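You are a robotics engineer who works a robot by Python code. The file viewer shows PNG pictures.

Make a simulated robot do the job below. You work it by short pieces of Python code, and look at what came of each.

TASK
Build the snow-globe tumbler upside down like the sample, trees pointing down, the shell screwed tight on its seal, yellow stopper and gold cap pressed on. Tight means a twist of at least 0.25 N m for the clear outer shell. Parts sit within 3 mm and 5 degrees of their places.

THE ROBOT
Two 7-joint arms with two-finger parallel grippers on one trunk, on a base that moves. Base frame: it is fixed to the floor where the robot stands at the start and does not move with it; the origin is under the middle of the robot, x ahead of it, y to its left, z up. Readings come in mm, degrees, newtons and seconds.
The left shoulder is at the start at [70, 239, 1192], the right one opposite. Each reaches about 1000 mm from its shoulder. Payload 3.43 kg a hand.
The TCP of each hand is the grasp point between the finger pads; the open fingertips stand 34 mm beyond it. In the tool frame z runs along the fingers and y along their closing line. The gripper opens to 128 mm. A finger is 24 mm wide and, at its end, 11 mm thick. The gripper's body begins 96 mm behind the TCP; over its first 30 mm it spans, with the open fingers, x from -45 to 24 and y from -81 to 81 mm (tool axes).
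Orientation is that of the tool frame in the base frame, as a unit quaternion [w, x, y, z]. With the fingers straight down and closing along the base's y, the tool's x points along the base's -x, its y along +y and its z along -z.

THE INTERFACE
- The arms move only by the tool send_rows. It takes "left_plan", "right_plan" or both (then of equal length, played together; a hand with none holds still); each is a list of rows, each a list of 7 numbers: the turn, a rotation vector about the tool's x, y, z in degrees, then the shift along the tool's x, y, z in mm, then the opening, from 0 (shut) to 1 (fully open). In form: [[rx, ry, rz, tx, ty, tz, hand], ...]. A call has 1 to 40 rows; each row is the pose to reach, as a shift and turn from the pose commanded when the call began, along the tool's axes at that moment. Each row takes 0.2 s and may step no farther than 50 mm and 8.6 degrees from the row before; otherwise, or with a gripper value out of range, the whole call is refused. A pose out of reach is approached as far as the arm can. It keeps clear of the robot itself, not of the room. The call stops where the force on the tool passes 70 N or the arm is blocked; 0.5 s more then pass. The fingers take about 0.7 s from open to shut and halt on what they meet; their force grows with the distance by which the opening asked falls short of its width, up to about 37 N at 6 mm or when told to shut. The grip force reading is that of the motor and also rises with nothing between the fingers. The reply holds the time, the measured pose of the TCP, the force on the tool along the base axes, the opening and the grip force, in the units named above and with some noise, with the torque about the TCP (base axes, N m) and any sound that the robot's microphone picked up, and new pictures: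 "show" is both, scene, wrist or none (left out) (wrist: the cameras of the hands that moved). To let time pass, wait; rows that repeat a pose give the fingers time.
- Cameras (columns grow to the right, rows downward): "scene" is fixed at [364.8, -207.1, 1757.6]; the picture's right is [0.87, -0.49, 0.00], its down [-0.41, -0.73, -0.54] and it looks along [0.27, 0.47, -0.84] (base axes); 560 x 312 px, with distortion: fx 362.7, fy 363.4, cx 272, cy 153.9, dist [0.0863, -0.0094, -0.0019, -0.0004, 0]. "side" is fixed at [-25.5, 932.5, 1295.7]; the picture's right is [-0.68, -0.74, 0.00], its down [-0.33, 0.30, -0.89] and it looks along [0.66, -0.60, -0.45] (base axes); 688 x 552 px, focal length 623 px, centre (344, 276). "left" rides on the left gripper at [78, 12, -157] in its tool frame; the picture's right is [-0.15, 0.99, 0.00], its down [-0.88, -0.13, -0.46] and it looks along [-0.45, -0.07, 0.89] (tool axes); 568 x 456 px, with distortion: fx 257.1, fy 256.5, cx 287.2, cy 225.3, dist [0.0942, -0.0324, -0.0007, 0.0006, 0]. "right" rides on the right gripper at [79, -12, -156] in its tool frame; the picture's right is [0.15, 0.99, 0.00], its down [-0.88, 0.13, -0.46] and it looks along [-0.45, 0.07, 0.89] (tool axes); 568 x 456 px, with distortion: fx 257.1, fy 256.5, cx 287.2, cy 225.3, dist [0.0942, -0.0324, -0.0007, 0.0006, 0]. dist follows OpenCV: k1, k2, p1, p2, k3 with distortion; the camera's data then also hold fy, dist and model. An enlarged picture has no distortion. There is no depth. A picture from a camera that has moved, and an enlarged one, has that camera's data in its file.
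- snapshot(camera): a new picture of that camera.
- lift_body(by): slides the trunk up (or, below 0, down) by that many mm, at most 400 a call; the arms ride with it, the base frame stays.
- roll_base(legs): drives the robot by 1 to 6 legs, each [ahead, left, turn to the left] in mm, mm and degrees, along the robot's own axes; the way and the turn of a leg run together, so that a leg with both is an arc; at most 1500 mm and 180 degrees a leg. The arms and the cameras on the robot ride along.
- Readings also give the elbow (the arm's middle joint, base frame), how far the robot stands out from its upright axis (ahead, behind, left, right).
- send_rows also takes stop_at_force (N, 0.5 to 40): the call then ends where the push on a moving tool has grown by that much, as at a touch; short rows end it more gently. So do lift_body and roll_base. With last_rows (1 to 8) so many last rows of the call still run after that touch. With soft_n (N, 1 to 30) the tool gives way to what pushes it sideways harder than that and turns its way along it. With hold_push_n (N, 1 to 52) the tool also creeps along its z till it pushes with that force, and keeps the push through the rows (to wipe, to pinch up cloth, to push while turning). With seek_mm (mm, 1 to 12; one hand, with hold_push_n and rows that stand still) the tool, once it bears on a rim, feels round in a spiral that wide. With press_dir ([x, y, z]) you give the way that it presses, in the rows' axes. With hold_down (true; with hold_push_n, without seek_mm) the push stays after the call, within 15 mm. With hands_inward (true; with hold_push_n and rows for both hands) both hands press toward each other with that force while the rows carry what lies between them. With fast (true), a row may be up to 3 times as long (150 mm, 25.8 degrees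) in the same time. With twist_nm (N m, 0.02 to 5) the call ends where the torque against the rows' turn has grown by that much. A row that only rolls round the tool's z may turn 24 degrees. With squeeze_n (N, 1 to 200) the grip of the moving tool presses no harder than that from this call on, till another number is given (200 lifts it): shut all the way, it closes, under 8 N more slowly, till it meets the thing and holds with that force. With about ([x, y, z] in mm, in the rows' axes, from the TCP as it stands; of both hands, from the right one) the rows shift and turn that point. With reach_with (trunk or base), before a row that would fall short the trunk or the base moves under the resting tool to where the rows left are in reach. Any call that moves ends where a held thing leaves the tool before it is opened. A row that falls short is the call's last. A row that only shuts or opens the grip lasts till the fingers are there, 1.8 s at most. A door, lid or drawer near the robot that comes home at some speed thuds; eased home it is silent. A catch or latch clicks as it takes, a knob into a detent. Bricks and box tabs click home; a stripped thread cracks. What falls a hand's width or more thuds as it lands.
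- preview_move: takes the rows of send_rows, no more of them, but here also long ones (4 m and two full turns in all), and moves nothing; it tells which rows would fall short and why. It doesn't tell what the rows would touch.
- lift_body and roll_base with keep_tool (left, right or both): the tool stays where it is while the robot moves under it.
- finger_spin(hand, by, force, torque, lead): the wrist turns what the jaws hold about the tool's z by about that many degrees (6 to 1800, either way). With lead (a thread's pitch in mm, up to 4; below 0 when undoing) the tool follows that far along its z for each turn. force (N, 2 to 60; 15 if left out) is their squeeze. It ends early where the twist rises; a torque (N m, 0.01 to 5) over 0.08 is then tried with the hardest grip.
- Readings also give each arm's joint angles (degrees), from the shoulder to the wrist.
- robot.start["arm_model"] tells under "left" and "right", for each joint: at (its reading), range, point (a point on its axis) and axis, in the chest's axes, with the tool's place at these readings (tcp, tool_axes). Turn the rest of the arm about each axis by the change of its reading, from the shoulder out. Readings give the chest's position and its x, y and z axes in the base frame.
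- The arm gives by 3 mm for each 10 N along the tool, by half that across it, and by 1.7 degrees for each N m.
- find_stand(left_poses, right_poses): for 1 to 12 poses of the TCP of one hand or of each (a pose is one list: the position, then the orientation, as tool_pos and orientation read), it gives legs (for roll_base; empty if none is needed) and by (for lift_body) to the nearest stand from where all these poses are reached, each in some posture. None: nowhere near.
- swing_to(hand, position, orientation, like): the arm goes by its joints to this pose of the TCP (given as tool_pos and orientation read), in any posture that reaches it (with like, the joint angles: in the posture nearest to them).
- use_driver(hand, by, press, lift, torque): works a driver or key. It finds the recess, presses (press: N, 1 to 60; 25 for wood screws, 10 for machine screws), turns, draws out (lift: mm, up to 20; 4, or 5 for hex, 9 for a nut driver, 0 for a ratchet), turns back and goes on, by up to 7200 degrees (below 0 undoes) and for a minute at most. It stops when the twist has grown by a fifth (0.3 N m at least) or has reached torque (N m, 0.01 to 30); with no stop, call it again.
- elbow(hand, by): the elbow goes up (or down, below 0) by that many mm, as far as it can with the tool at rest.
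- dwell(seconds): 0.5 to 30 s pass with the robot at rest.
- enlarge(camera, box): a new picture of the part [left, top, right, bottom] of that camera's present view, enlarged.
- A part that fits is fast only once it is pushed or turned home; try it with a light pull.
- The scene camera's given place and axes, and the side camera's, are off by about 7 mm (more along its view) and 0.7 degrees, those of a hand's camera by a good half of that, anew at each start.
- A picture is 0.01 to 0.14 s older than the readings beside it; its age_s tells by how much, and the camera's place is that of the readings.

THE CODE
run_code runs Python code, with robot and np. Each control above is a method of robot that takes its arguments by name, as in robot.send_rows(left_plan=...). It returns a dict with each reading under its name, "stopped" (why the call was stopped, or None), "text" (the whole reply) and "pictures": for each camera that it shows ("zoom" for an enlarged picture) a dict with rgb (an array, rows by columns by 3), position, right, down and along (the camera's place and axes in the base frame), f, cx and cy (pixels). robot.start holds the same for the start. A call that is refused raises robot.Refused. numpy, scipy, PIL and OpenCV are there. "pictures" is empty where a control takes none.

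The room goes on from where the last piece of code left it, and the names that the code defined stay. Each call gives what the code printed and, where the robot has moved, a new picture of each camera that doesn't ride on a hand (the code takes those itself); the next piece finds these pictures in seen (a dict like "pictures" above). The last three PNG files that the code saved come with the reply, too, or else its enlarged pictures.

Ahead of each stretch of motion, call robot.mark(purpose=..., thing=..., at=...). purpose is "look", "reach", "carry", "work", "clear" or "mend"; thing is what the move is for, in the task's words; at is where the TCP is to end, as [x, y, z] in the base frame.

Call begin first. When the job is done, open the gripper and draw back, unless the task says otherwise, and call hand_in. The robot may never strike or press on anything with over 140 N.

Request:
begin()

```text
The code runs in /workdir/runs/start0.
clock: 0.0
left_tool_pos: [537.7, 345.8, 1140.3]
left_orientation: [-0.001, 0.0, 1.0, 0.0]
left_force: [0.0, -0.3, -0.4]
left_torque: [-0.02, -0.01, 0.02]
left_grip_width: 127.9
left_finger_force: 0.0
left_joint angles: [95.2, 55.5, -66.6, 107.5, -78.1, 115.2, -124.7]
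left_elbow: [335.4, 576.9, 1226.5]
right_tool_pos: [496.6, -162.6, 1156.4]
right_orientation: [-0.001, 0.0, 1.0, 0.0]
right_force: [-0.3, 0.3, -0.6]
right_torque: [-0.02, -0.02, -0.03]
right_grip_width: 128.0
right_finger_force: 0.1
right_joint angles: [98.4, 35.9, -66.7, 114.9, -71.0, 112.1, -95.9]
right_elbow: [429.9, -469.0, 1257.1]
trunk travel left (down, up): [-672.0, 268.0]
robot x, y, heading: [2.6, 3.2, -0.1]
stands out: [595.0, 299.0, 659.0, 545.0]
chest position: [5.4, 1.9, 1191.0]
chest axes: [[1.0, 0.0, -0.004], [0.0, 1.0, -0.0007], [0.004, 0.0007, 1.0]]
at 0 s; pictures: scene, side
```

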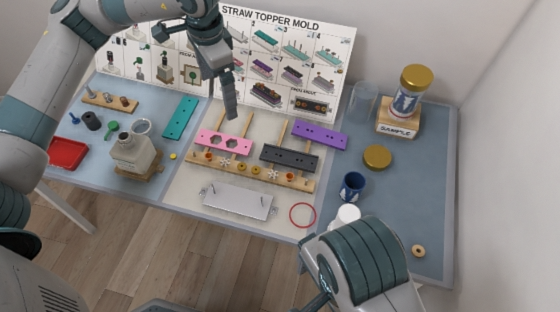

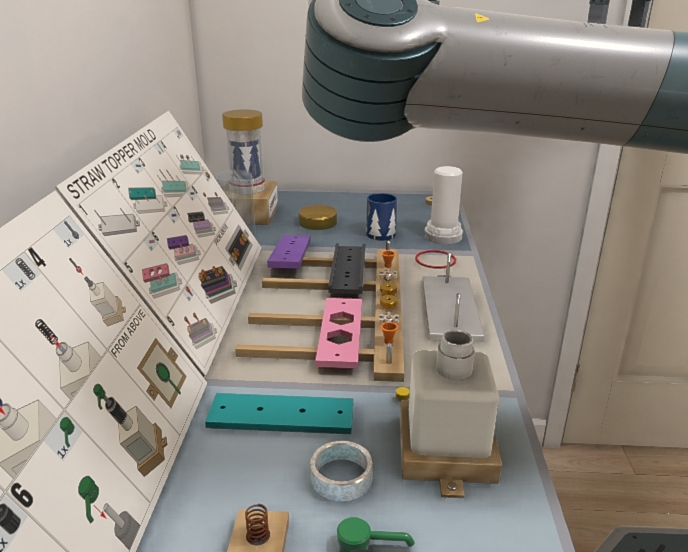

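```python
print(robot.start.keys())
for k,v in robot.start['pictures'].items():
    print(k,{a:(b if a!='rgb' else b.shape) for a,b in v.items()})
print(robot.start['arm_model'])
from PIL import Image
def save(p,name):
    Image.fromarray(np.asarray(p['rgb']).astype(np.uint8)).save(name)
z1=robot.enlarge(camera='scene',box=[330,50,460,160]);save(z1['pictures']['zoom'],'a.png')
z2=robot.enlarge(camera='side',box=[200,90,330,240]);save(z2['pictures']['zoom'],'b.png')
z3=robot.enlarge(camera='side',box=[340,150,490,290]);save(z3['pictures']['zoom'],'c.png')
print({a:(b if a!='rgb' else b.shape) for a,b in z1['pictures']['zoom'].items()})
```

```text
dict_keys(['stopped', 'text', 'clock', 'left_tool_pos', 'left_orientation', 'left_force', 'left_torque', 'left_grip_width', 'left_finger_force', 'left_joint angles', 'left_elbow', 'right_tool_pos', 'right_orientation', 'right_force', 'right_torque', 'right_grip_width', 'right_finger_force', 'right_joint angles', 'right_elbow', 'trunk travel left (down, up)', 'robot x, y, heading', 'stands out', 'chest position', 'chest axes', 'pictures', 'arm_model'])
scene {'position': array([ 364.8, -207.1, 1757.6]), 'right': array([ 0.8703, -0.4926,  0.    ]), 'down': array([-0.414 , -0.7316, -0.5417]), 'along': array([ 0.2668,  0.4714, -0.8406]), 'f': 362.7, 'cx': 272.0, 'cy': 153.9, 'fy': 363.4, 'dist': array([ 0.0863, -0.0094, -0.0019, -0.0004,  0.    ]), 'model': 'radial', 'age_s': 0.111, 'rgb': (312, 560, 3)}
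right {'position': array([ 417.3, -174.5, 1313.7]), 'right': array([-1.463e-01,  9.892e-01, -3.000e-04]), 'down': array([0.881 , 0.1303, 0.4549]), 'along': array([ 0.4501,  0.0663, -0.8905]), 'f': 257.1, 'cx': 287.2, 'cy': 225.3, 'fy': 256.5, 'dist': array([ 0.0942, -0.0324, -0.0007,  0.0006,  0.    ]), 'model': 'radial', 'age_s': 0.132, 'rgb': (456, 568, 3)}
left {'position': array([ 460.7,  358.6, 1298.4]), 'right': array([ 1.462e-01,  9.892e-01, -7.000e-04]), 'down': array([ 0.8806, -0.1298,  0.4556]), 'along': array([ 0.4506, -0.0672, -0.8902]), 'f': 257.1, 'cx': 287.2, 'cy': 225.3, 'fy': 256.5, 'dist': array([ 0.0942, -0.0324, -0.0007,  0.0006,  0.    ]), 'model': 'radial', 'age_s': 0.111, 'rgb': (456, 568, 3)}
side {'position': array([ -25.5,  932.5, 1295.7]), 'right': array([-0.6765, -0.7364,  0.    ]), 'down': array([-0.3299,  0.3031, -0.894 ]), 'along': array([ 0.6584, -0.6048, -0.448 ]), 'f': 623.0, 'cx': 344.0, 'cy': 276.0, 'age_s': 0.12, 'rgb': (552, 688, 3)}
{'left': {'at': [95.23, 55.5, -66.6, 107.47, -78.12, 115.2, -124.73], 'range': [[-66.0, 170.0], [-23.0, 147.0], [-147.0, 147.0], [2.0, 144.0], [-164.0, 164.0], [-115.0, 115.0], [-172.0, 172.0]], 'point': [[65.3, 162.5, 0.7], [65.3, 238.7, 0.8], [137.7, 344.6, 7.8], [330.1, 574.7, 39.3], [409.9, 515.2, 91.8], [527.4, 345.0, 190.0], [527.7, 345.1, 135.0]], 'axis': [[0.0, -1.0, -0.0007], [-0.0951, -0.0007, 0.9955], [-0.5638, -0.8241, -0.0544], [0.413, -0.2243, -0.8827], [-0.513, 0.7435, -0.429], [0.8214, 0.5703, 0.0061], [-0.007, -0.0006, 1.0]], 'slides': [False, False, False, False, False, False, False], 'tcp': [529.0, 345.2, -46.0], 'tool_axes': [[-1.0, -0.0007, -0.007], [-0.0007, 1.0, 0.0006], [0.007, 0.0006, -1.0]]}, 'right': {'at': [98.38, 35.94, -66.66, 114.87, -70.96, 112.14, -95.92], 'range': [[-66.0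, 170.0], [-23.0, 147.0], [-147.0, 147.0], [2.0, 144.0], [-164.0, 164.0], [-115.0, 115.0], [-172.0, 172.0]], 'point': [[65.3, -164.1, 0.5], [65.3, -240.2, 0.5], [168.1, -315.7, 16.0], [423.7, -467.4, 67.6], [463.9, -375.4, 118.4], [485.2, -164.6, 205.0], [485.6, -164.6, 150.0]], 'axis': [[0.0, -1.0, -0.0007], [0.1496, 0.0006, -0.9887], [0.8005, -0.587, 0.1208], [-0.3673, -0.3213, 0.8729], [0.093, 0.9211, 0.3782], [-0.9946, 0.1032, -0.0067], [0.0068, 0.0007, -1.0]], 'slides': [False, False, False, False, False, False, False], 'tcp': [486.8, -164.4, -31.0], 'tool_axes': [[-1.0, 0.0001, -0.0068], [0.0001, 1.0, 0.0007], [0.0068, 0.0007, -1.0]]}}
{'position': array([ 364.8, -207.1, 1757.6]), 'right': array([ 0.8703, -0.4926,  0.    ]), 'down': array([-0.414 , -0.7316, -0.5417]), 'along': array([ 0.2668,  0.4714, -0.8406]), 'f': 1040.1, 'cx': -66.5, 'cy': 294.1, 'age_s': 0.111, 'rgb': (312, 560, 3)}
at 0 s; pictures: a.png, b.png, c.png
```

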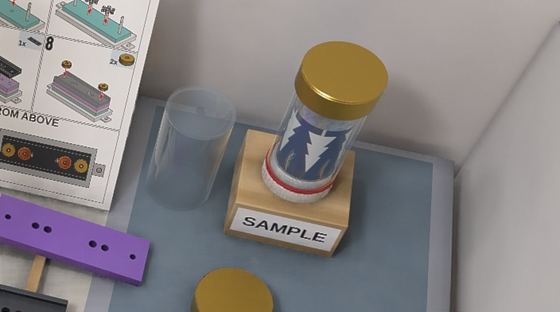

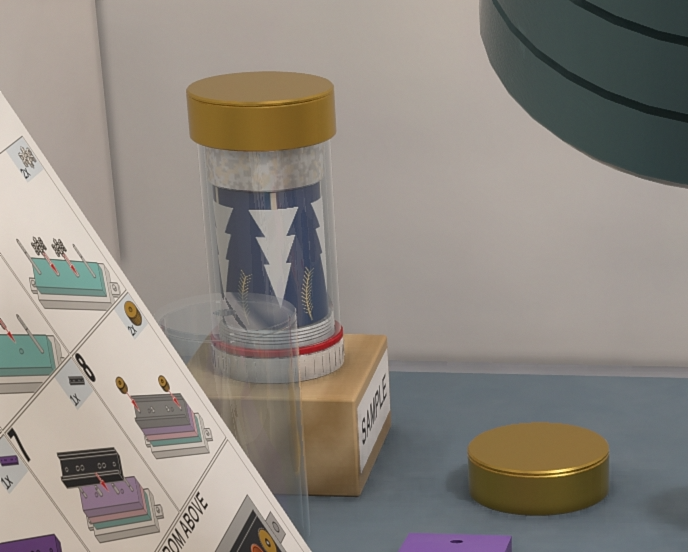

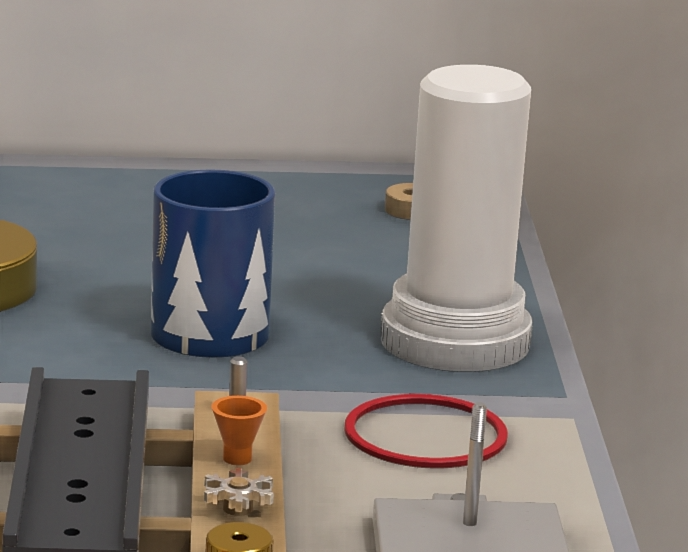

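```python
z1=robot.enlarge(camera='side',box=[215,105,280,200]);save(z1['pictures']['zoom'],'a.png')
z2=robot.enlarge(camera='scene',box=[100,100,200,190]);save(z2['pictures']['zoom'],'b.png')
z3=robot.enlarge(camera='side',box=[290,370,440,520]);save(z3['pictures']['zoom'],'c.png')
```

```text
at 0 s; pictures: a.png, b.png, c.png
```

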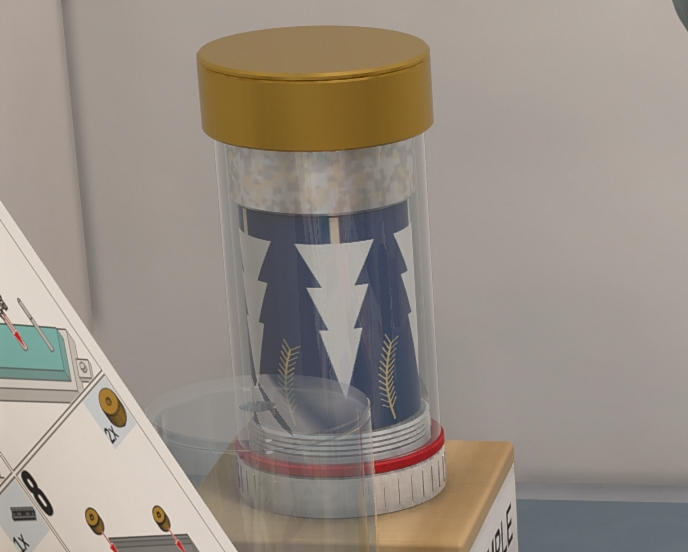

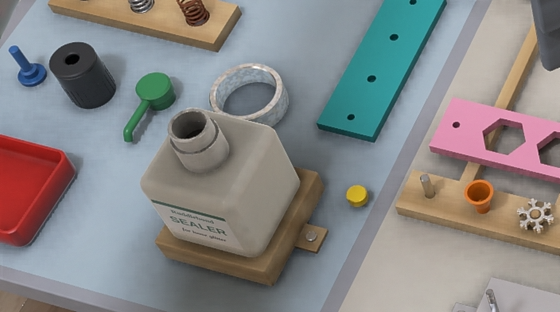

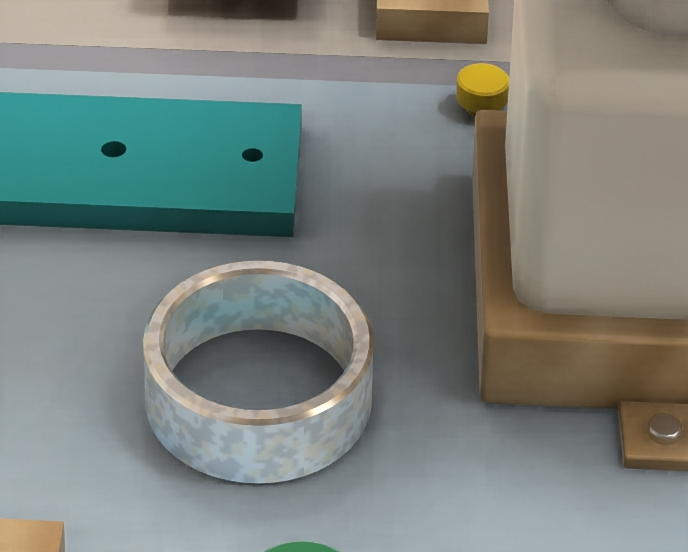

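```python
L0=robot.snapshot(camera='left');save(L0['pictures']['left'],'a.png')
R0=robot.snapshot(camera='right');save(R0['pictures']['right'],'b.png')
z3=robot.enlarge(camera='scene',box=[270,140,450,270]);save(z3['pictures']['zoom'],'c.png')
```

```text
at 0 s; pictures: a.png, b.png, c.png
```

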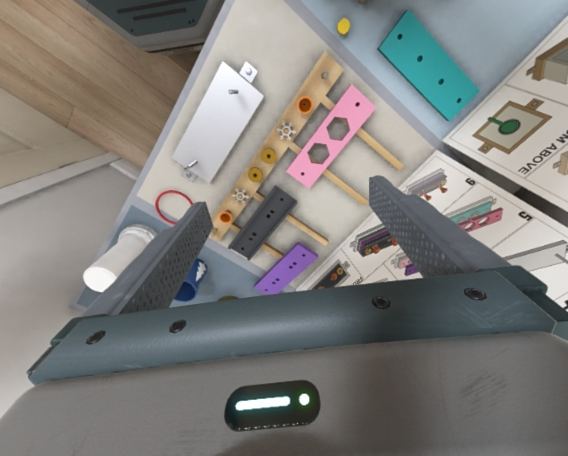

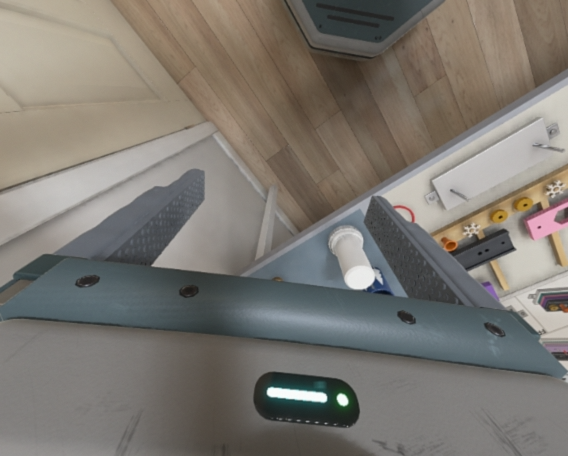

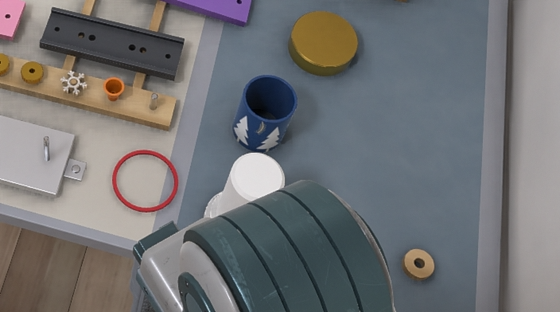

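```python
import cv2
from scipy.spatial.transform import Rotation as Rot
from scipy.optimize import least_squares
np.set_printoptions(precision=2,suppress=True,linewidth=150)
def camR(p): return np.array([p['right'],p['down'],p['along']],float)
def ray(p,uv):
    K=np.array([[p['f'],0,p['cx']],[0,p.get('fy',p['f']),p['cy']],[0,0,1]])
    d=p.get('dist'); d=np.zeros(5) if d is None else np.array(d,float)
    x=cv2.undistortPoints(np.array([[uv]],float),K,d)[0,0]
    r=camR(p).T@np.array([x[0],x[1],1]); return np.array(p['position'],float),r/np.linalg.norm(r)
def proj(p,X):
    X=np.atleast_2d(np.array(X,float)); c=(X-np.array(p['position']))@camR(p).T
    K=np.array([[p['f'],0,p['cx']],[0,p.get('fy',p['f']),p['cy']],[0,0,1]])
    d=p.get('dist'); d=np.zeros(5) if d is None else np.array(d,float)
    return cv2.projectPoints(c.reshape(-1,1,3),np.zeros(3),np.zeros(3),K,d)[0].reshape(-1,2)
def onz(p,uv,z):
    o,r=ray(p,uv); return o+r*(z-o[2])/r[2]
def tri(obs):
    A=np.zeros((3,3));b=np.zeros(3);rs=[]
    for p,uv in obs:
        o,r=ray(p,uv);M=np.eye(3)-np.outer(r,r);A+=M;b+=M@o;rs.append((o,M))
    X=np.linalg.solve(A,b);return X,[round(float(np.linalg.norm(M@(X-o))),1) for o,M in rs]
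def zoom(cam,box,name=None):
    p=robot.enlarge(camera=cam,box=box)['pictures']['zoom']
    if name: save(p,name)
    return p
S=robot.start['pictures']['scene'];D=robot.start['pictures']['side'];Lp=L0['pictures']['left'];Rp=R0['pictures']['right']
zs=zoom('scene',[270,140,450,270]); zd=zoom('side',[340,150,490,290])
print('white top',tri([(zs,(257,173)),(zd,(476,79))]), tri([(zs,(257,173)),(zd,(476,79)),(Rp,(360,277)),(Lp,(96,279))]))
print('seal',tri([(zs,(145.5,181)),(zd,(426.5,430))]))
print('blue top',tri([(zs,(270,98)),(zd,(213,188))]))
zs2=zoom('scene',[100,100,200,190]); zd2=zoom('side',[290,370,440,520])
print('stopper',tri([(zs2,(357,193)),(zd2,(483,78))]),tri([(zs2,(357,193)),(zd2,(483,78)),(Lp,(343.5,25))]))
print('glitter',tri([(zs2,(248,92)),(zd2,(258,341))]))
zs3=zoom('scene',[330,50,460,160]); zd3=zoom('side',[200,90,330,240])
print('sample top',tri([(zs3,(345,69)),(zd3,(260,88))]))
print('shell top',tri([(zs3,(200,110)),(zd3,(229,317))]))
print('cap top',tri([(zs,(325,39)),(zd3,(539,447))]))
```

```text
white top (array([694.93,   8.14, 946.89]), [7.1, 7.1]) (array([694.48,   3.76, 943.31]), [11.6, 3.4, 7.5, 1.5])
seal (array([634.93, 101.71, 808.75]), [6.1, 6.1])
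blue top (array([787.51,  91.49, 886.98]), [6.1, 6.1])
stopper (array([392.66, 455.65, 822.19]), [5.5, 5.5]) (array([392.91, 453.29, 821.83]), [6.6, 4.8, 3.1])
glitter (array([345.7 , 601.43, 830.81]), [5.5, 5.5])
sample top (array([1060.39,  223.3 , 1029.23]), [8.3, 8.3])
shell top (array([976.58, 308.67, 936.1 ]), [8.7, 8.7])
cap top (array([922.43, 142.99, 834.37]), [6.6, 6.6])
at 0 s; pictures: 014_zoom.png, 015_zoom.png, 016_zoom.png
```

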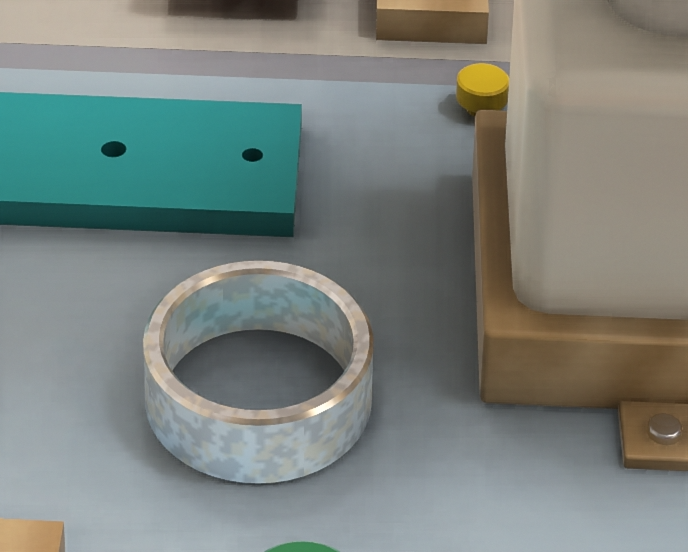

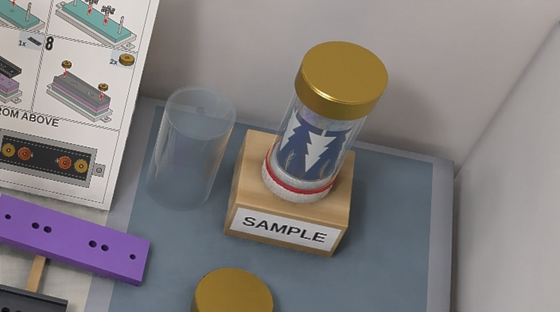

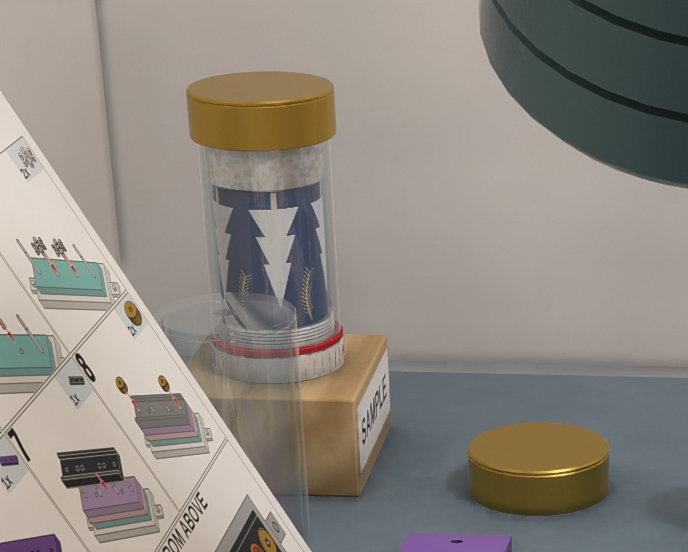

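```python
za=zoom('scene',[335,75,395,135],'a.png')
zb=zoom('side',[405,160,490,275],'b.png')
zc=zoom('right',[315,195,425,300],'c.png')
for n,uv in dict(fl=(160,207),fm=(298,243),fr=(456,289),br=(460,106),bm=(355,82),l1=(45,177),boardR=(338,135),boardL=(200,97)).items(): print(n,onz(S,uv,808))
print('board top right',tri([(S,(357,27)),(D,(169,111))]))
print('board bottom right',tri([(S,(338,135)),(D,(261,247))]))
for uv in [(300,52),(355,60),(385,56),(440,0),(283,0)]: print('base',onz(Rp,uv,250),onz(Rp,uv,100))
for uv in [(215,130),(290,232),(115,0),(272,187)]: print('floor',onz(Rp,uv,0))
```

```text
fl [303.43 326.01 808.  ]
fm [587.18  44.32 808.  ]
fr [ 865.02 -240.31  808.  ]
br [1302.    181.62  808.  ]
bm [1070.19  443.33  808.  ]
l1 [ 52.93 579.99 808.  ]
boardR [886.17 283.64 808.  ]
boardL [565.04 649.56 808.  ]
board top right (array([ 991.65,  418.5 , 1073.96]), [8.8, 8.8])
board bottom right (array([899.46, 295.2 , 796.74]), [7.3, 7.3])
base [ 299.43 -148.85  250.  ] [ 282.81 -145.23  100.  ]
base [295.54  40.08 250.  ] [278.37  70.34 100.  ]
base [272.17 136.47 250.  ] [251.7  180.32 100.  ]
base [115.95 254.85 250.  ] [ 73.45 315.39 100.  ]
base [ 180.04 -223.31  250.  ] [ 146.58 -230.19  100.  ]
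floor [ 627.72 -490.51    0.  ]
floor [1122.31  -54.17    0.  ]
floor [ 226.05 -864.12    0.  ]
floor [ 866.33 -190.2     0.  ]
at 0 s; pictures: a.png, b.png, c.png
```

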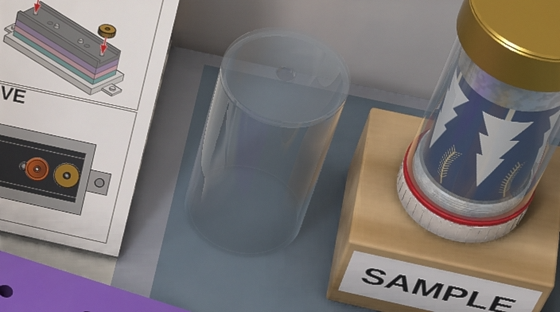

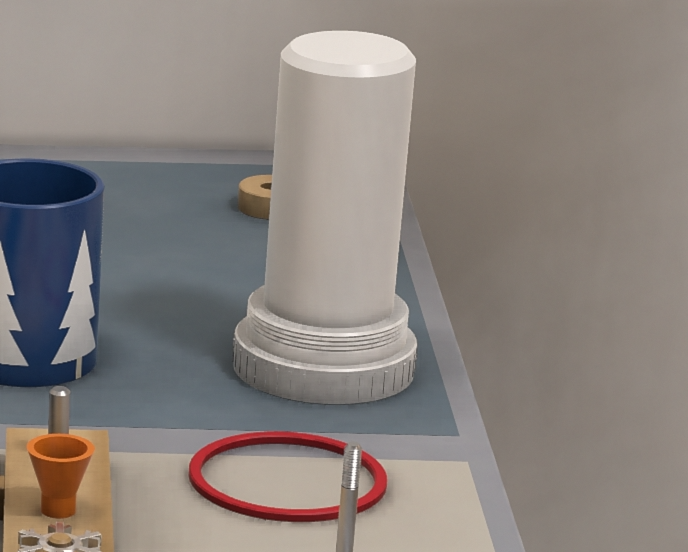

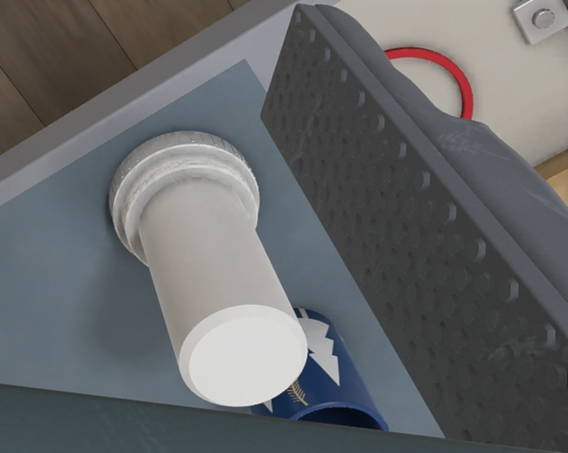

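```python
def circ(c,r,n=72,a0=0,a1=360):
    t=np.radians(np.linspace(a0,a1,n)); return np.array(c,float)+r*np.c_[np.cos(t),np.sin(t),0*t]
def zat(p,uv,xy):
    o,r=ray(p,uv); t=np.dot(np.array(xy)-o[:2],r[:2])/np.dot(r[:2],r[:2]); return o+t*r
cupxy=(695,5)
def wid(p,a,b,xy):
    A=zat(p,a,xy);B=zat(p,b,xy);return round(np.linalg.norm(A-B),1),((A+B)/2).round(1)
print('tube top',wid(zb,(289,45),(406,49),cupxy),'tube',wid(zb,(280,58),(416,61),cupxy))
print('thread top',wid(zb,(248,305),(409,309),cupxy),'collar top',wid(zb,(234,339),(417,344),cupxy),'collar bot',wid(zb,(233,368),(414,373),cupxy))
print('seal',wid(zb,(189,470),(387,478),(635,101)),wid(zb,(201,470),(375,478),(635,101)))
print('sleeve',wid(zd,(153,188),(274,189),(787,91)),wid(zd,(158,188),(268,189),(787,91)),wid(zd,(151,333),(269,334),(787,91)))
print('glit',wid(zd2,(143,342),(374,342),(346,601)),wid(zd2,(162,342),(355,342),(346,601)),wid(zd2,(145,400),(372,400),(346,601)))
print('stopper',wid(zd2,(456,80),(510,80),(393,455)),wid(zd2,(456,97),(510,97),(393,455)))
print('cap',wid(zd3,(468,449),(610,449),(922,143)),wid(zd3,(468,486),(608,486),(922,143)))
print('shell',wid(zd3,(160,318),(298,316),(977,309)))
zq=zoom('side',[215,105,280,200]);sx=(1060,223)
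for n,a,b in [('captop',(197,57),(431,49)),('capbot',(202,128),(434,120)),('shell',(216,145),(424,140)),('glitbot',(230,193),(416,189)),('sleeve',(238,210),(408,205)),('thread top',(248,412),(428,405)),('seal top',(237,441),(445,432)),('collar top',(237,450),(446,442)),('bot',(240,488),(446,480))]: print(n,wid(zq,a,b,sx))
r=robot.preview_move(right_plan=[[0,0,0,-100,100,100,1]]);print(r)
```

```text
tube top (np.float64(46.1), array([691.7,   3. , 943.3])) tube (np.float64(53.6), array([691.1,   2.8, 938.2]))
thread top (np.float64(66.1), array([691.1,   3.1, 832.2])) collar top (np.float64(75.5), array([691. ,   3.5, 816.8])) collar bot (np.float64(75.0), array([691. ,   3.4, 803.7]))
seal (np.float64(75.7), array([630.4,  99.1, 806.9])) (np.float64(66.6), array([630.6,  98.8, 806.8]))
sleeve (np.float64(60.4), array([783.1,  88.4, 883.5])) (np.float64(54.9), array([783.4,  88.4, 883.4])) (np.float64(60.6), array([782.9,  88.1, 805. ]))
glit (np.float64(65.7), array([341.1, 598.9, 828.3])) (np.float64(55.0), array([341.6, 598.5, 827.7])) (np.float64(65.6), array([341.2, 598.9, 806.2]))
stopper (np.float64(18.3), array([389.2, 451.9, 818.1])) (np.float64(18.3), array([389. , 451.7, 811. ]))
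cap (np.float64(81.0), array([917.8, 140.1, 829.4])) (np.float64(80.5), array([918.5, 140.8, 806.7]))
shell (np.float64(71.3), array([972.6, 304. , 929.7]))
captop (np.float64(81.0), array([1056. ,  219.2, 1022.7]))
capbot (np.float64(81.0), array([1056.2,  219.6,  997.9]))
shell (np.float64(72.7), array([1056.3,  219.3,  991.3]))
glitbot (np.float64(65.4), array([1056.6,  219.3,  974. ]))
sleeve (np.float64(60.0), array([1056.9,  219.6,  968.1]))
thread top (np.float64(65.2), array([1056.8,  219.6,  893.9]))
seal top (np.float64(75.6), array([1056.3,  219.4,  883.4]))
collar top (np.float64(76.0), array([1056.3,  219.5,  879.8]))
bot (np.float64(75.3), array([1056.6,  219.8,  865.2]))
{'stopped': None, 'text': 'every row is in reach', 'every row is in reach': '', 'pictures': {}}
at 0 s; pictures: scene, side, 020_zoom.png
```

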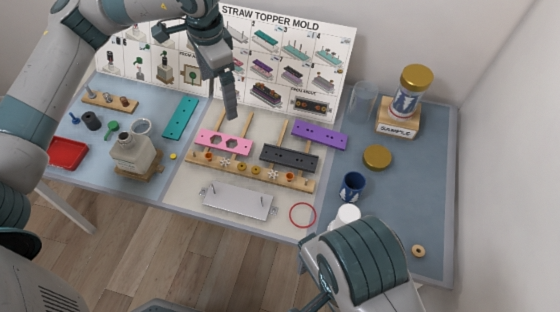

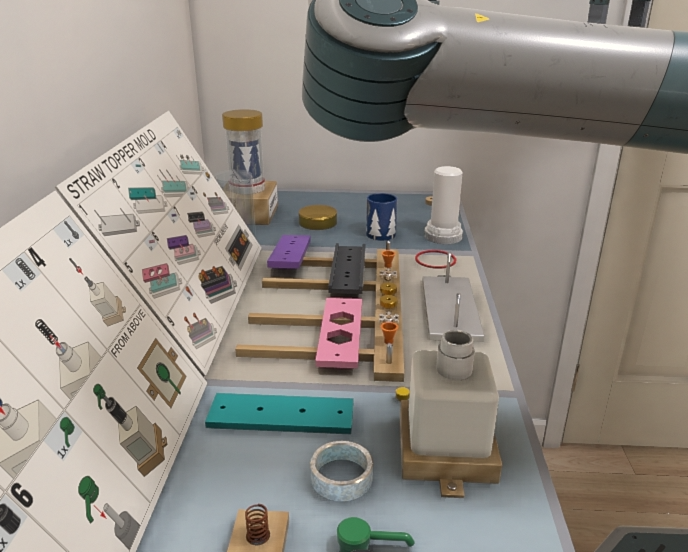

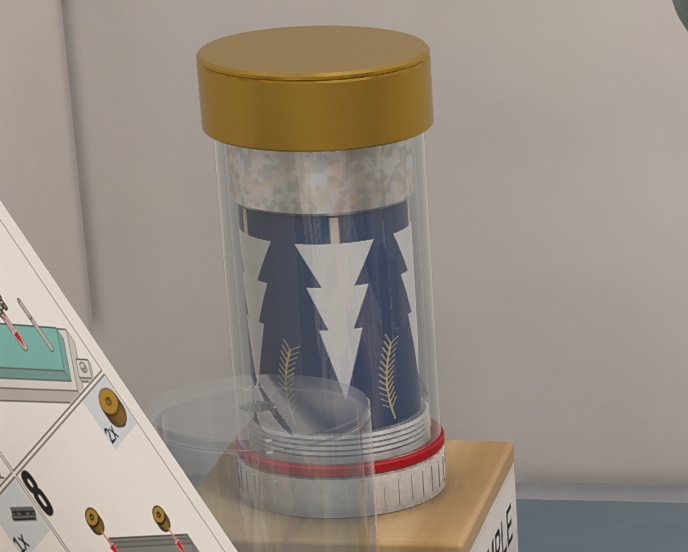

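```python
AM=robot.start['arm_model']
def fk(h,q,full=False):
    m=AM[h];R=np.eye(3);t=np.zeros(3);pts=[];axs=[]
    for i in range(7):
        p=np.array(m['point'][i]);a=np.array(m['axis'][i]);a=a/np.linalg.norm(a)
        pts.append(R@p+t);axs.append(R@a)
        Ri=cv2.Rodrigues(a*np.radians(q[i]-m['at'][i]))[0]
        t=t+R@(p-Ri@p);R=R@Ri
    P=R@np.array(m['tcp'])+t;Rt=R@np.array(m['tool_axes']).T
    return (P,Rt,np.array(pts),np.array(axs)) if full else (P,Rt)
def Rz(d): return Rot.from_euler('z',d,degrees=True).as_matrix()
def chest(x,y,hd,z=1191): return (np.array([x,y,z],float),Rz(hd))
def ik(h,P,R,ch,q0,it=150,k=0.02):
    c,Rc=ch;Pl=Rc.T@(np.array(P,float)-c);Rl=Rc.T@R
    rg=np.array(AM[h]['range']);q=np.array(q0,float);mid=rg.mean(1);hw=(rg[:,1]-rg[:,0])/2
    for i in range(it):
        p,r,pts,axs=fk(h,q,True)
        e=np.r_[(Pl-p)/300,Rot.from_matrix(Rl@r.T).as_rotvec()]
        J=np.r_[np.cross(axs,p-pts).T/300,axs.T]
        Jp=J.T@np.linalg.inv(J@J.T+1e-4*np.eye(6))
        g=-((q-mid)/hw)**7*k*(i<it-10)*5
        dq=Jp@e+(np.eye(7)-Jp@J)@g
        n=np.abs(dq).max(); dq*=min(1,0.15/max(n,1e-9))
        q=np.clip(q+np.degrees(dq),rg[:,0],rg[:,1])
    p,r,pts,axs=fk(h,q,True)
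    err=np.linalg.norm(Pl-p)+np.degrees(Rot.from_matrix(Rl@r.T).magnitude())
    return q,err,pts@Rc.T+c
def down(az):
    # fingers down; az = base azimuth of tool -x (0: camera on the robot's side)
    return Rz(az)@np.array([[-1,0,0],[0,1,0],[0,0,-1.]])
def ori(z,x):
    z=np.array(z,float);z/=np.linalg.norm(z);x=np.array(x,float);x=x-z*(x@z);x/=np.linalg.norm(x);return np.c_[x,np.cross(z,x),z]
def tilt(az,t):
    # fingers point toward azimuth az, t degrees up from straight down; camera: +1 below/behind
    return down(az)@Rot.from_euler('y',-t,degrees=True).as_matrix()
def ab(p): return np.array([(p[0]+p[1])*.7071,(p[1]-p[0])*.7071,p[2]])
qL0=robot.start['left_joint angles'];qR0=robot.start['right_joint angles']
print(tilt(0,45))
def test(ch,LL,RR):
    for h,ls,q in (('left',LL,qL0),('right',RR,qR0)):
        for n,P,R in ls:
            q,e,pts=ik(h,P,R,ch,q)
            print(f'{h[0]} {n:9s} err {e:5.1f}',q.round(0),'elb',pts[3].round(0),'b',ab(pts[3])[1].round(0))
for st in [(150,-30,-20,1250),(200,-40,-10,1250)]:
    print(st);ch=chest(*st)
    LL=[('sleeve',(785,89,880),down(0)),('glit',(344,600,840),down(45)),('cup',(693,4,1000),down(0)),('shell',(975,306,925),down(-45)),('shellup',(975,306,1000),down(-45)),('cuphi',(693,4,1090),down(-45)),('stopper',(391,453,845),down(45)),('cup',(693,4,990),down(0)),('cap',(920,141,845),down(0))]
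    RR=[('seal',(632,100,842),down(0)),('cup',(693,4,1000),down(0)),('cuplo',(693,4,855),down(0)),('hold',(680,0,840),tilt(20,60))]
    test(ch,LL,RR)
```

```text
[[-0.71  0.    0.71]
 [ 0.    1.    0.  ]
 [-0.71  0.   -0.71]]
(150, -30, -20, 1250)
l sleeve    err   0.0 [  76.   55.  -93.  106. -101.   79. -108.] elb [ 655.  393. 1186.] b -185.0
l glit      err   0.0 [  27.  120. -119.  116.  -88.    2. -131.] elb [ 329.  568. 1412.] b 169.0
l cup       err   0.0 [ 94.  47. -98. 122. -90.  84. -85.] elb [ 688.  340. 1271.] b -246.0
l shell     err  30.9 [  82.   56.  -91.   58.  -90.   81. -172.] elb [ 655.  401. 1213.] b -179.0
l shellup   err  30.1 [  89.   58.  -91.   60.  -89.   88. -172.] elb [ 652.  407. 1246.] b -174.0
l cuphi     err   0.0 [ 107.   47.  -99.  121.  -78.   87. -132.] elb [ 678.  342. 1338.] b -238.0
l stopper   err   0.0 [  57.  124. -121.  139. -131.   39.  -86.] elb [ 243.  586. 1355.] b 242.0
l cup       err   0.0 [ 93.  47. -99. 122. -91.  83. -85.] elb [ 688.  340. 1266.] b -246.0
l cap       err   0.0 [  76.   49.  -94.   75.  -95.   74. -133.] elb [ 675.  354. 1177.] b -227.0
r seal      err   0.0 [  71.  -22.  -99.   74. -107.   84. -101.] elb [ 535. -221. 1121.] b -535.0
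r cup       err   0.0 [  94.  -12.  -98.   80.  -84.   82. -108.] elb [ 557. -303. 1278.] b -608.0
r cuplo     err   0.0 [  77.  -13. -100.   75. -101.   80. -110.] elb [ 547. -295. 1153.] b -595.0
r hold      err  62.1 [  91.  -21. -145.  109. -164.   73.  -39.] elb [ 558. -253. 1234.] b -574.0
(200, -40, -10, 1250)
l sleeve    err   0.0 [  79.   44.  -96.  108. -102.   79. -105.] elb [ 671.  400. 1186.] b -192.0
l glit      err   0.0 [  20.  118. -106.  119. -109.    7. -113.] elb [ 306.  582. 1412.] b 195.0
l cup       err   0.0 [  96.   35. -100.  124.  -90.   82.  -82.] elb [ 705.  339. 1282.] b -259.0
l shell     err  27.2 [  84.   48.  -94.   64.  -90.   81. -172.] elb [ 662.  421. 1216.] b -170.0
l shellup   err  26.4 [  89.   49.  -92.   65.  -89.   88. -172.] elb [ 660.  427. 1248.] b -164.0
l cuphi     err   0.0 [ 107.   35.  -98.  122.  -77.   84. -130.] elb [ 692.  341. 1353.] b -248.0
l stopper   err   0.0 [  54.  118. -115.  141. -132.   43.  -87.] elb [ 229.  597. 1341.] b 260.0
l cup       err   0.0 [  95.   35. -100.  123.  -91.   82.  -82.] elb [ 706.  338. 1276.] b -260.0
l cap       err   0.0 [  78.   39.  -96.   78.  -96.   75. -130.] elb [ 687.  367. 1174.] b -226.0
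r seal      err   0.0 [  74.  -13. -102.   90. -106.   82.  -85.] elb [ 632. -234. 1132.] b -612.0
r cup       err   0.0 [  97.   -1. -100.   98.  -85.   79.  -92.] elb [ 648. -326. 1295.] b -689.0
r cuplo     err   0.0 [  79.   -1. -103.   93. -102.   78.  -93.] elb [ 642. -322. 1165.] b -682.0
r hold      err  15.4 [  92.  -21. -147.  119. -164.   87.  -28.] elb [ 640. -186. 1238.] b -584.0
at 0 s; pictures: none, as the robot has not moved
```

```python
import time
ST=dict(robot.start)
def upd(r):
    for k,v in r.items():
        if k not in('pictures',): ST[k]=v
    return r
def q2R(q): return Rot.from_quat([q[1],q[2],q[3],q[0]]).as_matrix()
def R2q(R): x=Rot.from_matrix(R).as_quat(); return [float(x[3]),float(x[0]),float(x[1]),float(x[2])]
def pose(h): return np.array(ST[h+'_tool_pos'],float),q2R(ST[h+'_orientation'])
SZ=dict(scene=(560,312),side=(688,552),left=(568,456),right=(568,456))
def mosaic(cam,k=3,box=None,name=None):
    W,H=SZ[cam];box=box or [0,0,W,H];tw,th=W/k,H/k
    nx=max(1,int(np.ceil((box[2]-box[0]-tw)/(tw*0.85)-1e-6))+1);ny=max(1,int(np.ceil((box[3]-box[1]-th)/(th*0.85)-1e-6))+1)
    T=[]
    for y in np.linspace(box[1],max(box[1],box[3]-th),ny):
        for x in np.linspace(box[0],max(box[0],box[2]-tw),nx):
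            T.append(zoom(cam,[int(x),int(y),int(x)+int(tw),int(y)+int(th)]))
    f=float(np.median([t['f'] for t in T]))
    x0=min(-t['cx']/t['f'] for t in T);x1=max((t['rgb'].shape[1]-t['cx'])/t['f'] for t in T)
    y0=min(-t['cy']/t['f'] for t in T);y1=max((t['rgb'].shape[0]-t['cy'])/t['f'] for t in T)
    w,h=int((x1-x0)*f),int((y1-y0)*f);cx,cy=-x0*f,-y0*f
    acc=np.zeros((h,w,3),np.float32);ws=np.zeros((h,w),np.float32)
    for t in T:
        s=f/t['f'];M=np.array([[s,0,cx-s*t['cx']],[0,s,cy-s*t['cy']]])
        hh,ww=t['rgb'].shape[:2]
        wt=np.outer(np.minimum(np.arange(hh),np.arange(hh)[::-1]),np.minimum(np.arange(ww),np.arange(ww)[::-1])).astype(np.float32)
        wt=cv2.warpAffine(wt,M,(w,h));acc+=cv2.warpAffine(np.asarray(t['rgb']).astype(np.float32),M,(w,h))*wt[...,None];ws+=wt
    p={a:np.mean([t[a] for t in T],0) for a in('position','right','down','along')}
    p.update(f=f,cx=cx,cy=cy,rgb=(acc/np.maximum(ws,1e-6)[...,None]).astype(np.uint8),cam=cam,sd=np.std([t['position'] for t in T],0))
    if cam in('left','right'): p['P'],p['R']=pose(cam)
    if name: save(p,name)
    return p
t=time.time()
M={}
M['r0']=mosaic('right',4,[280,80,568,320],'a.png');print(time.time()-t,M['r0']['sd'],M['r0']['position'],M['r0']['rgb'].shape)
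M['l0']=mosaic('left',3,[70,0,490,310],'b.png');print(time.time()-t,M['l0']['rgb'].shape)
M['s0']=mosaic('scene',4,[100,10,465,290],'c.png');print(time.time()-t,M['s0']['rgb'].shape)
M['d0']=mosaic('side',3,[190,90,520,520]);print(time.time()-t)
print(L0.keys(),L0['text'])
```

```text
7.798101902008057 [0. 0. 0.] [ 417.3 -174.5 1313.7] (959, 1129, 3)
15.854627132415771 (920, 1251, 3)
26.52496075630188 (1114, 1450, 3)
32.44409227371216
dict_keys(['stopped', 'text', 'taken', 'pictures']) taken
at 0 s; pictures: a.png, b.png, c.png
```

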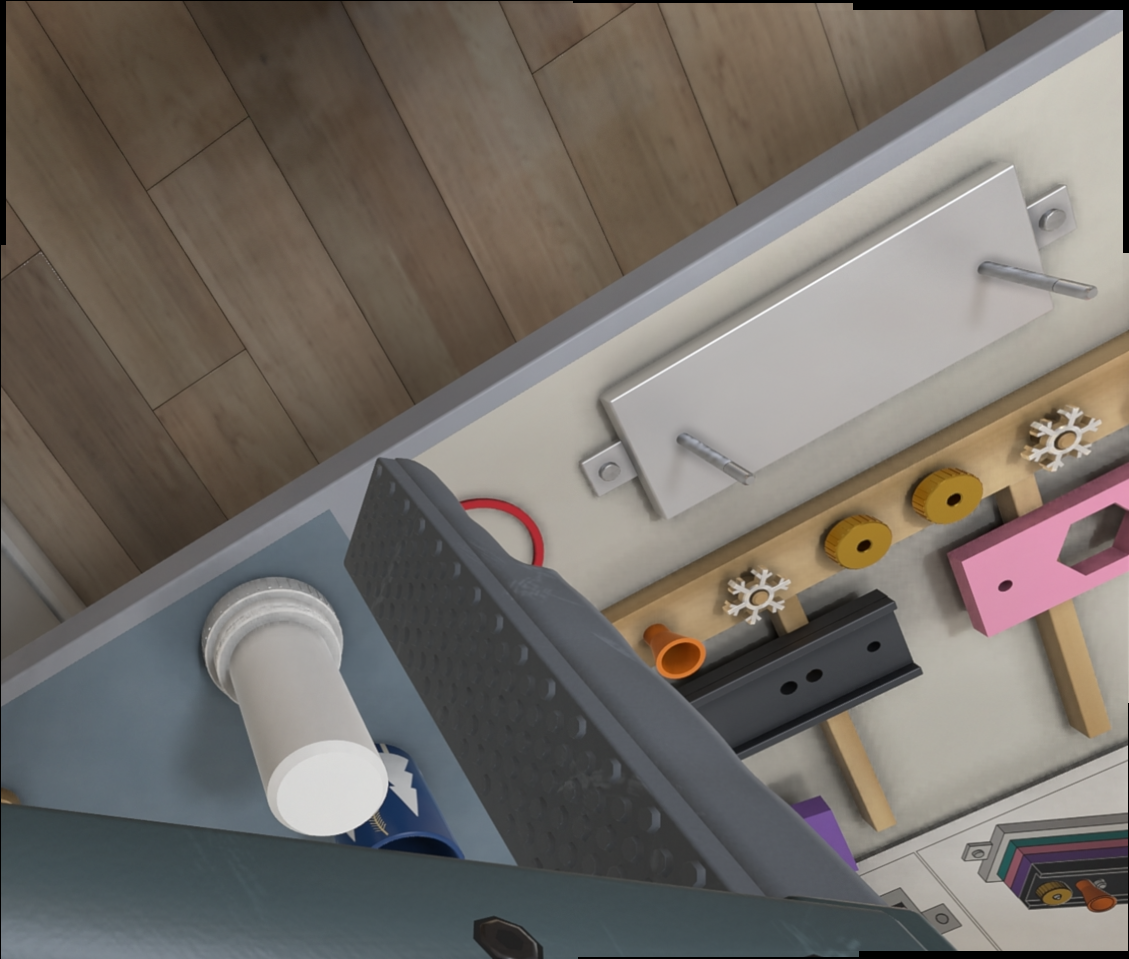

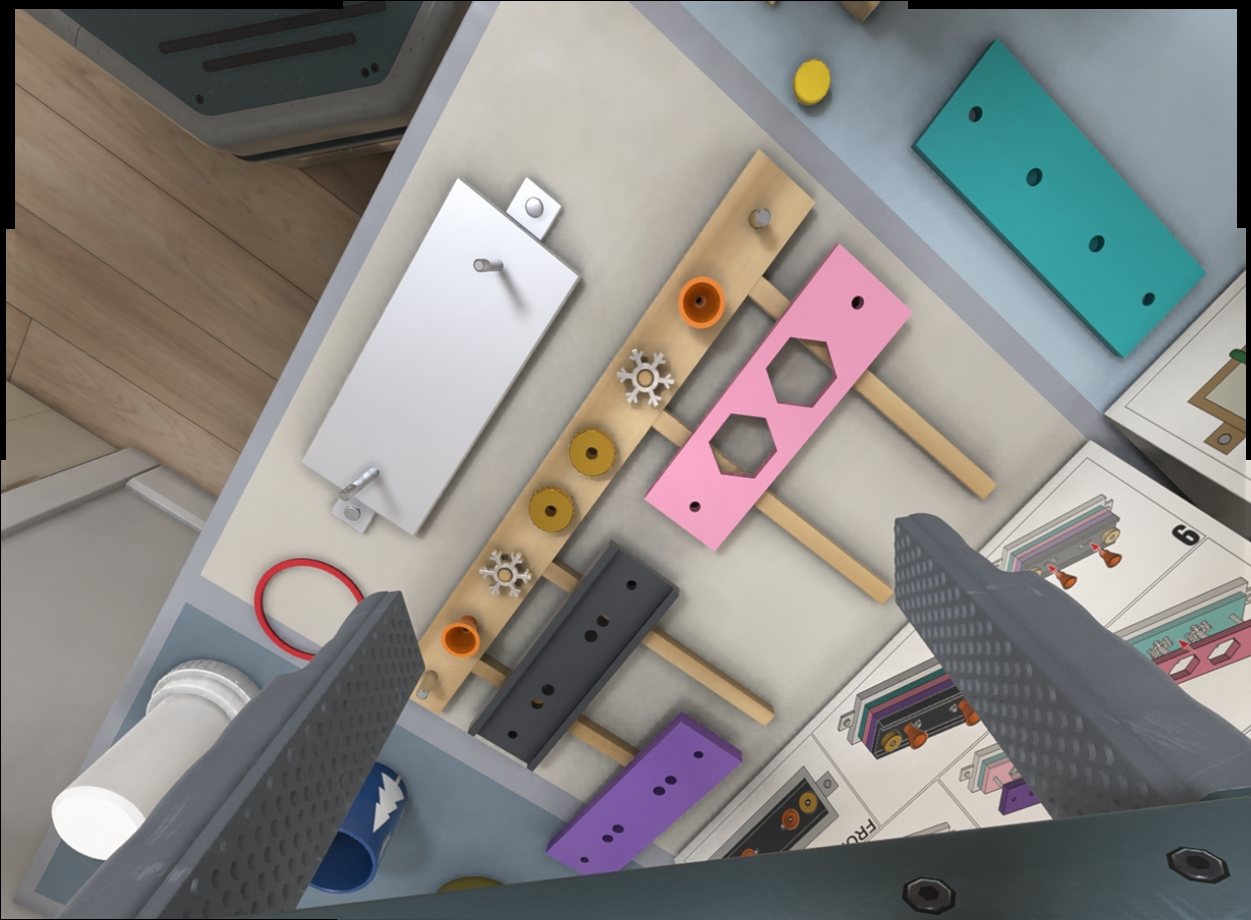

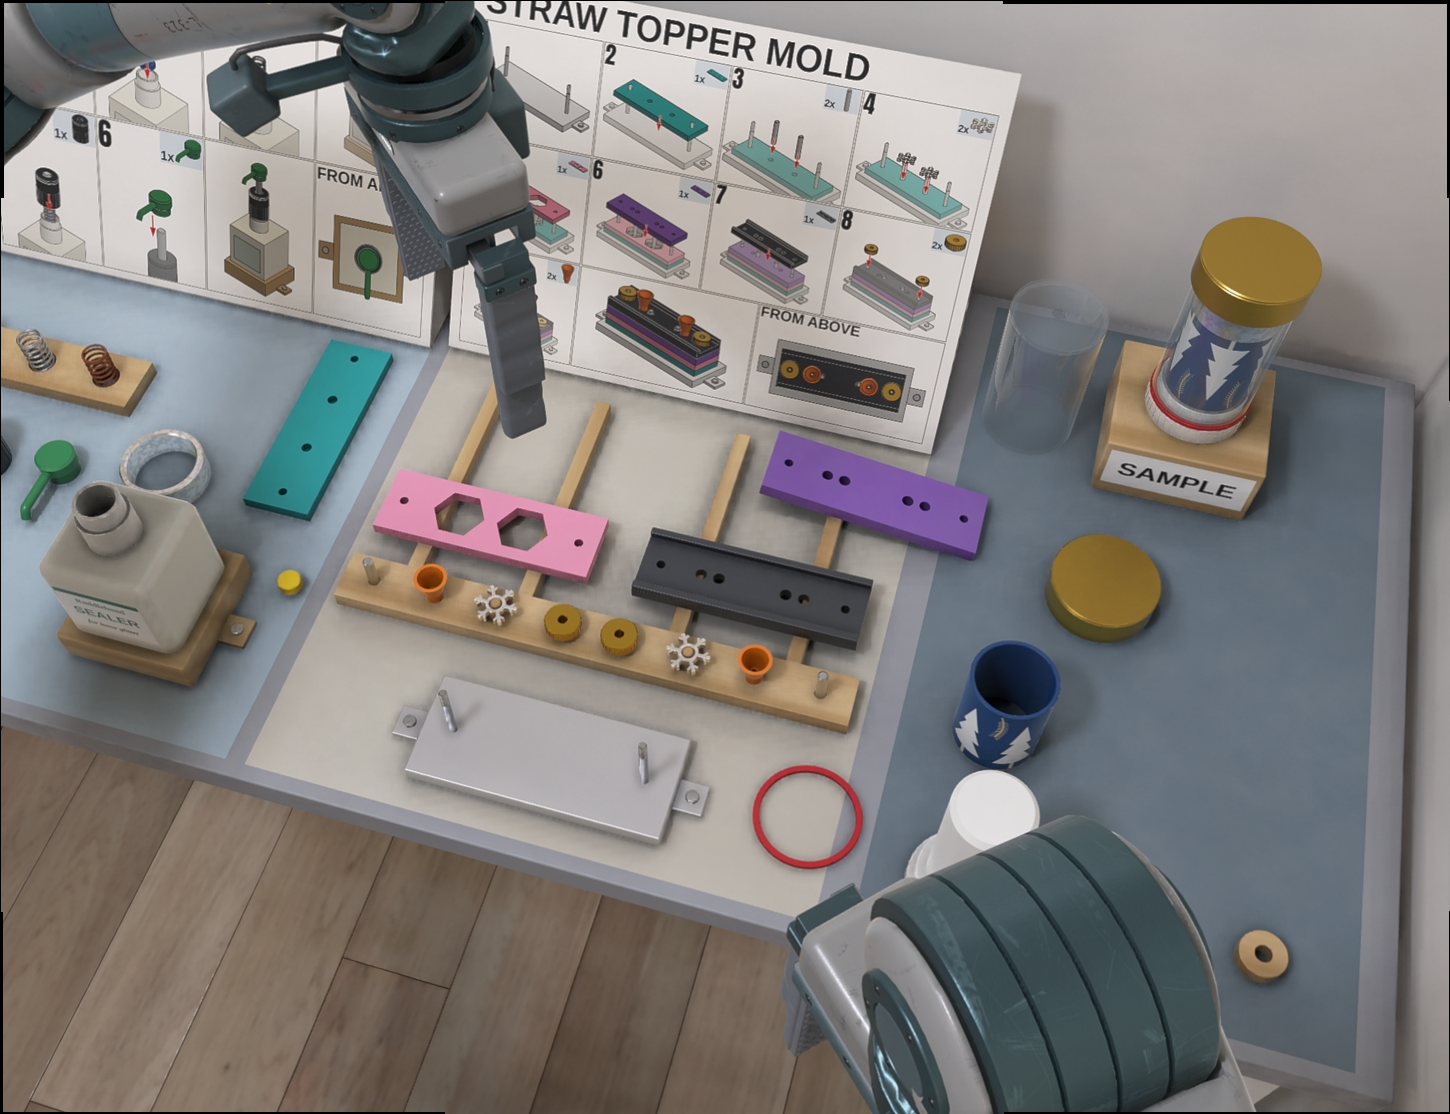

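```python
save(M['d0'],'a.png')
```

```text
at 0 s; pictures: a.png
```

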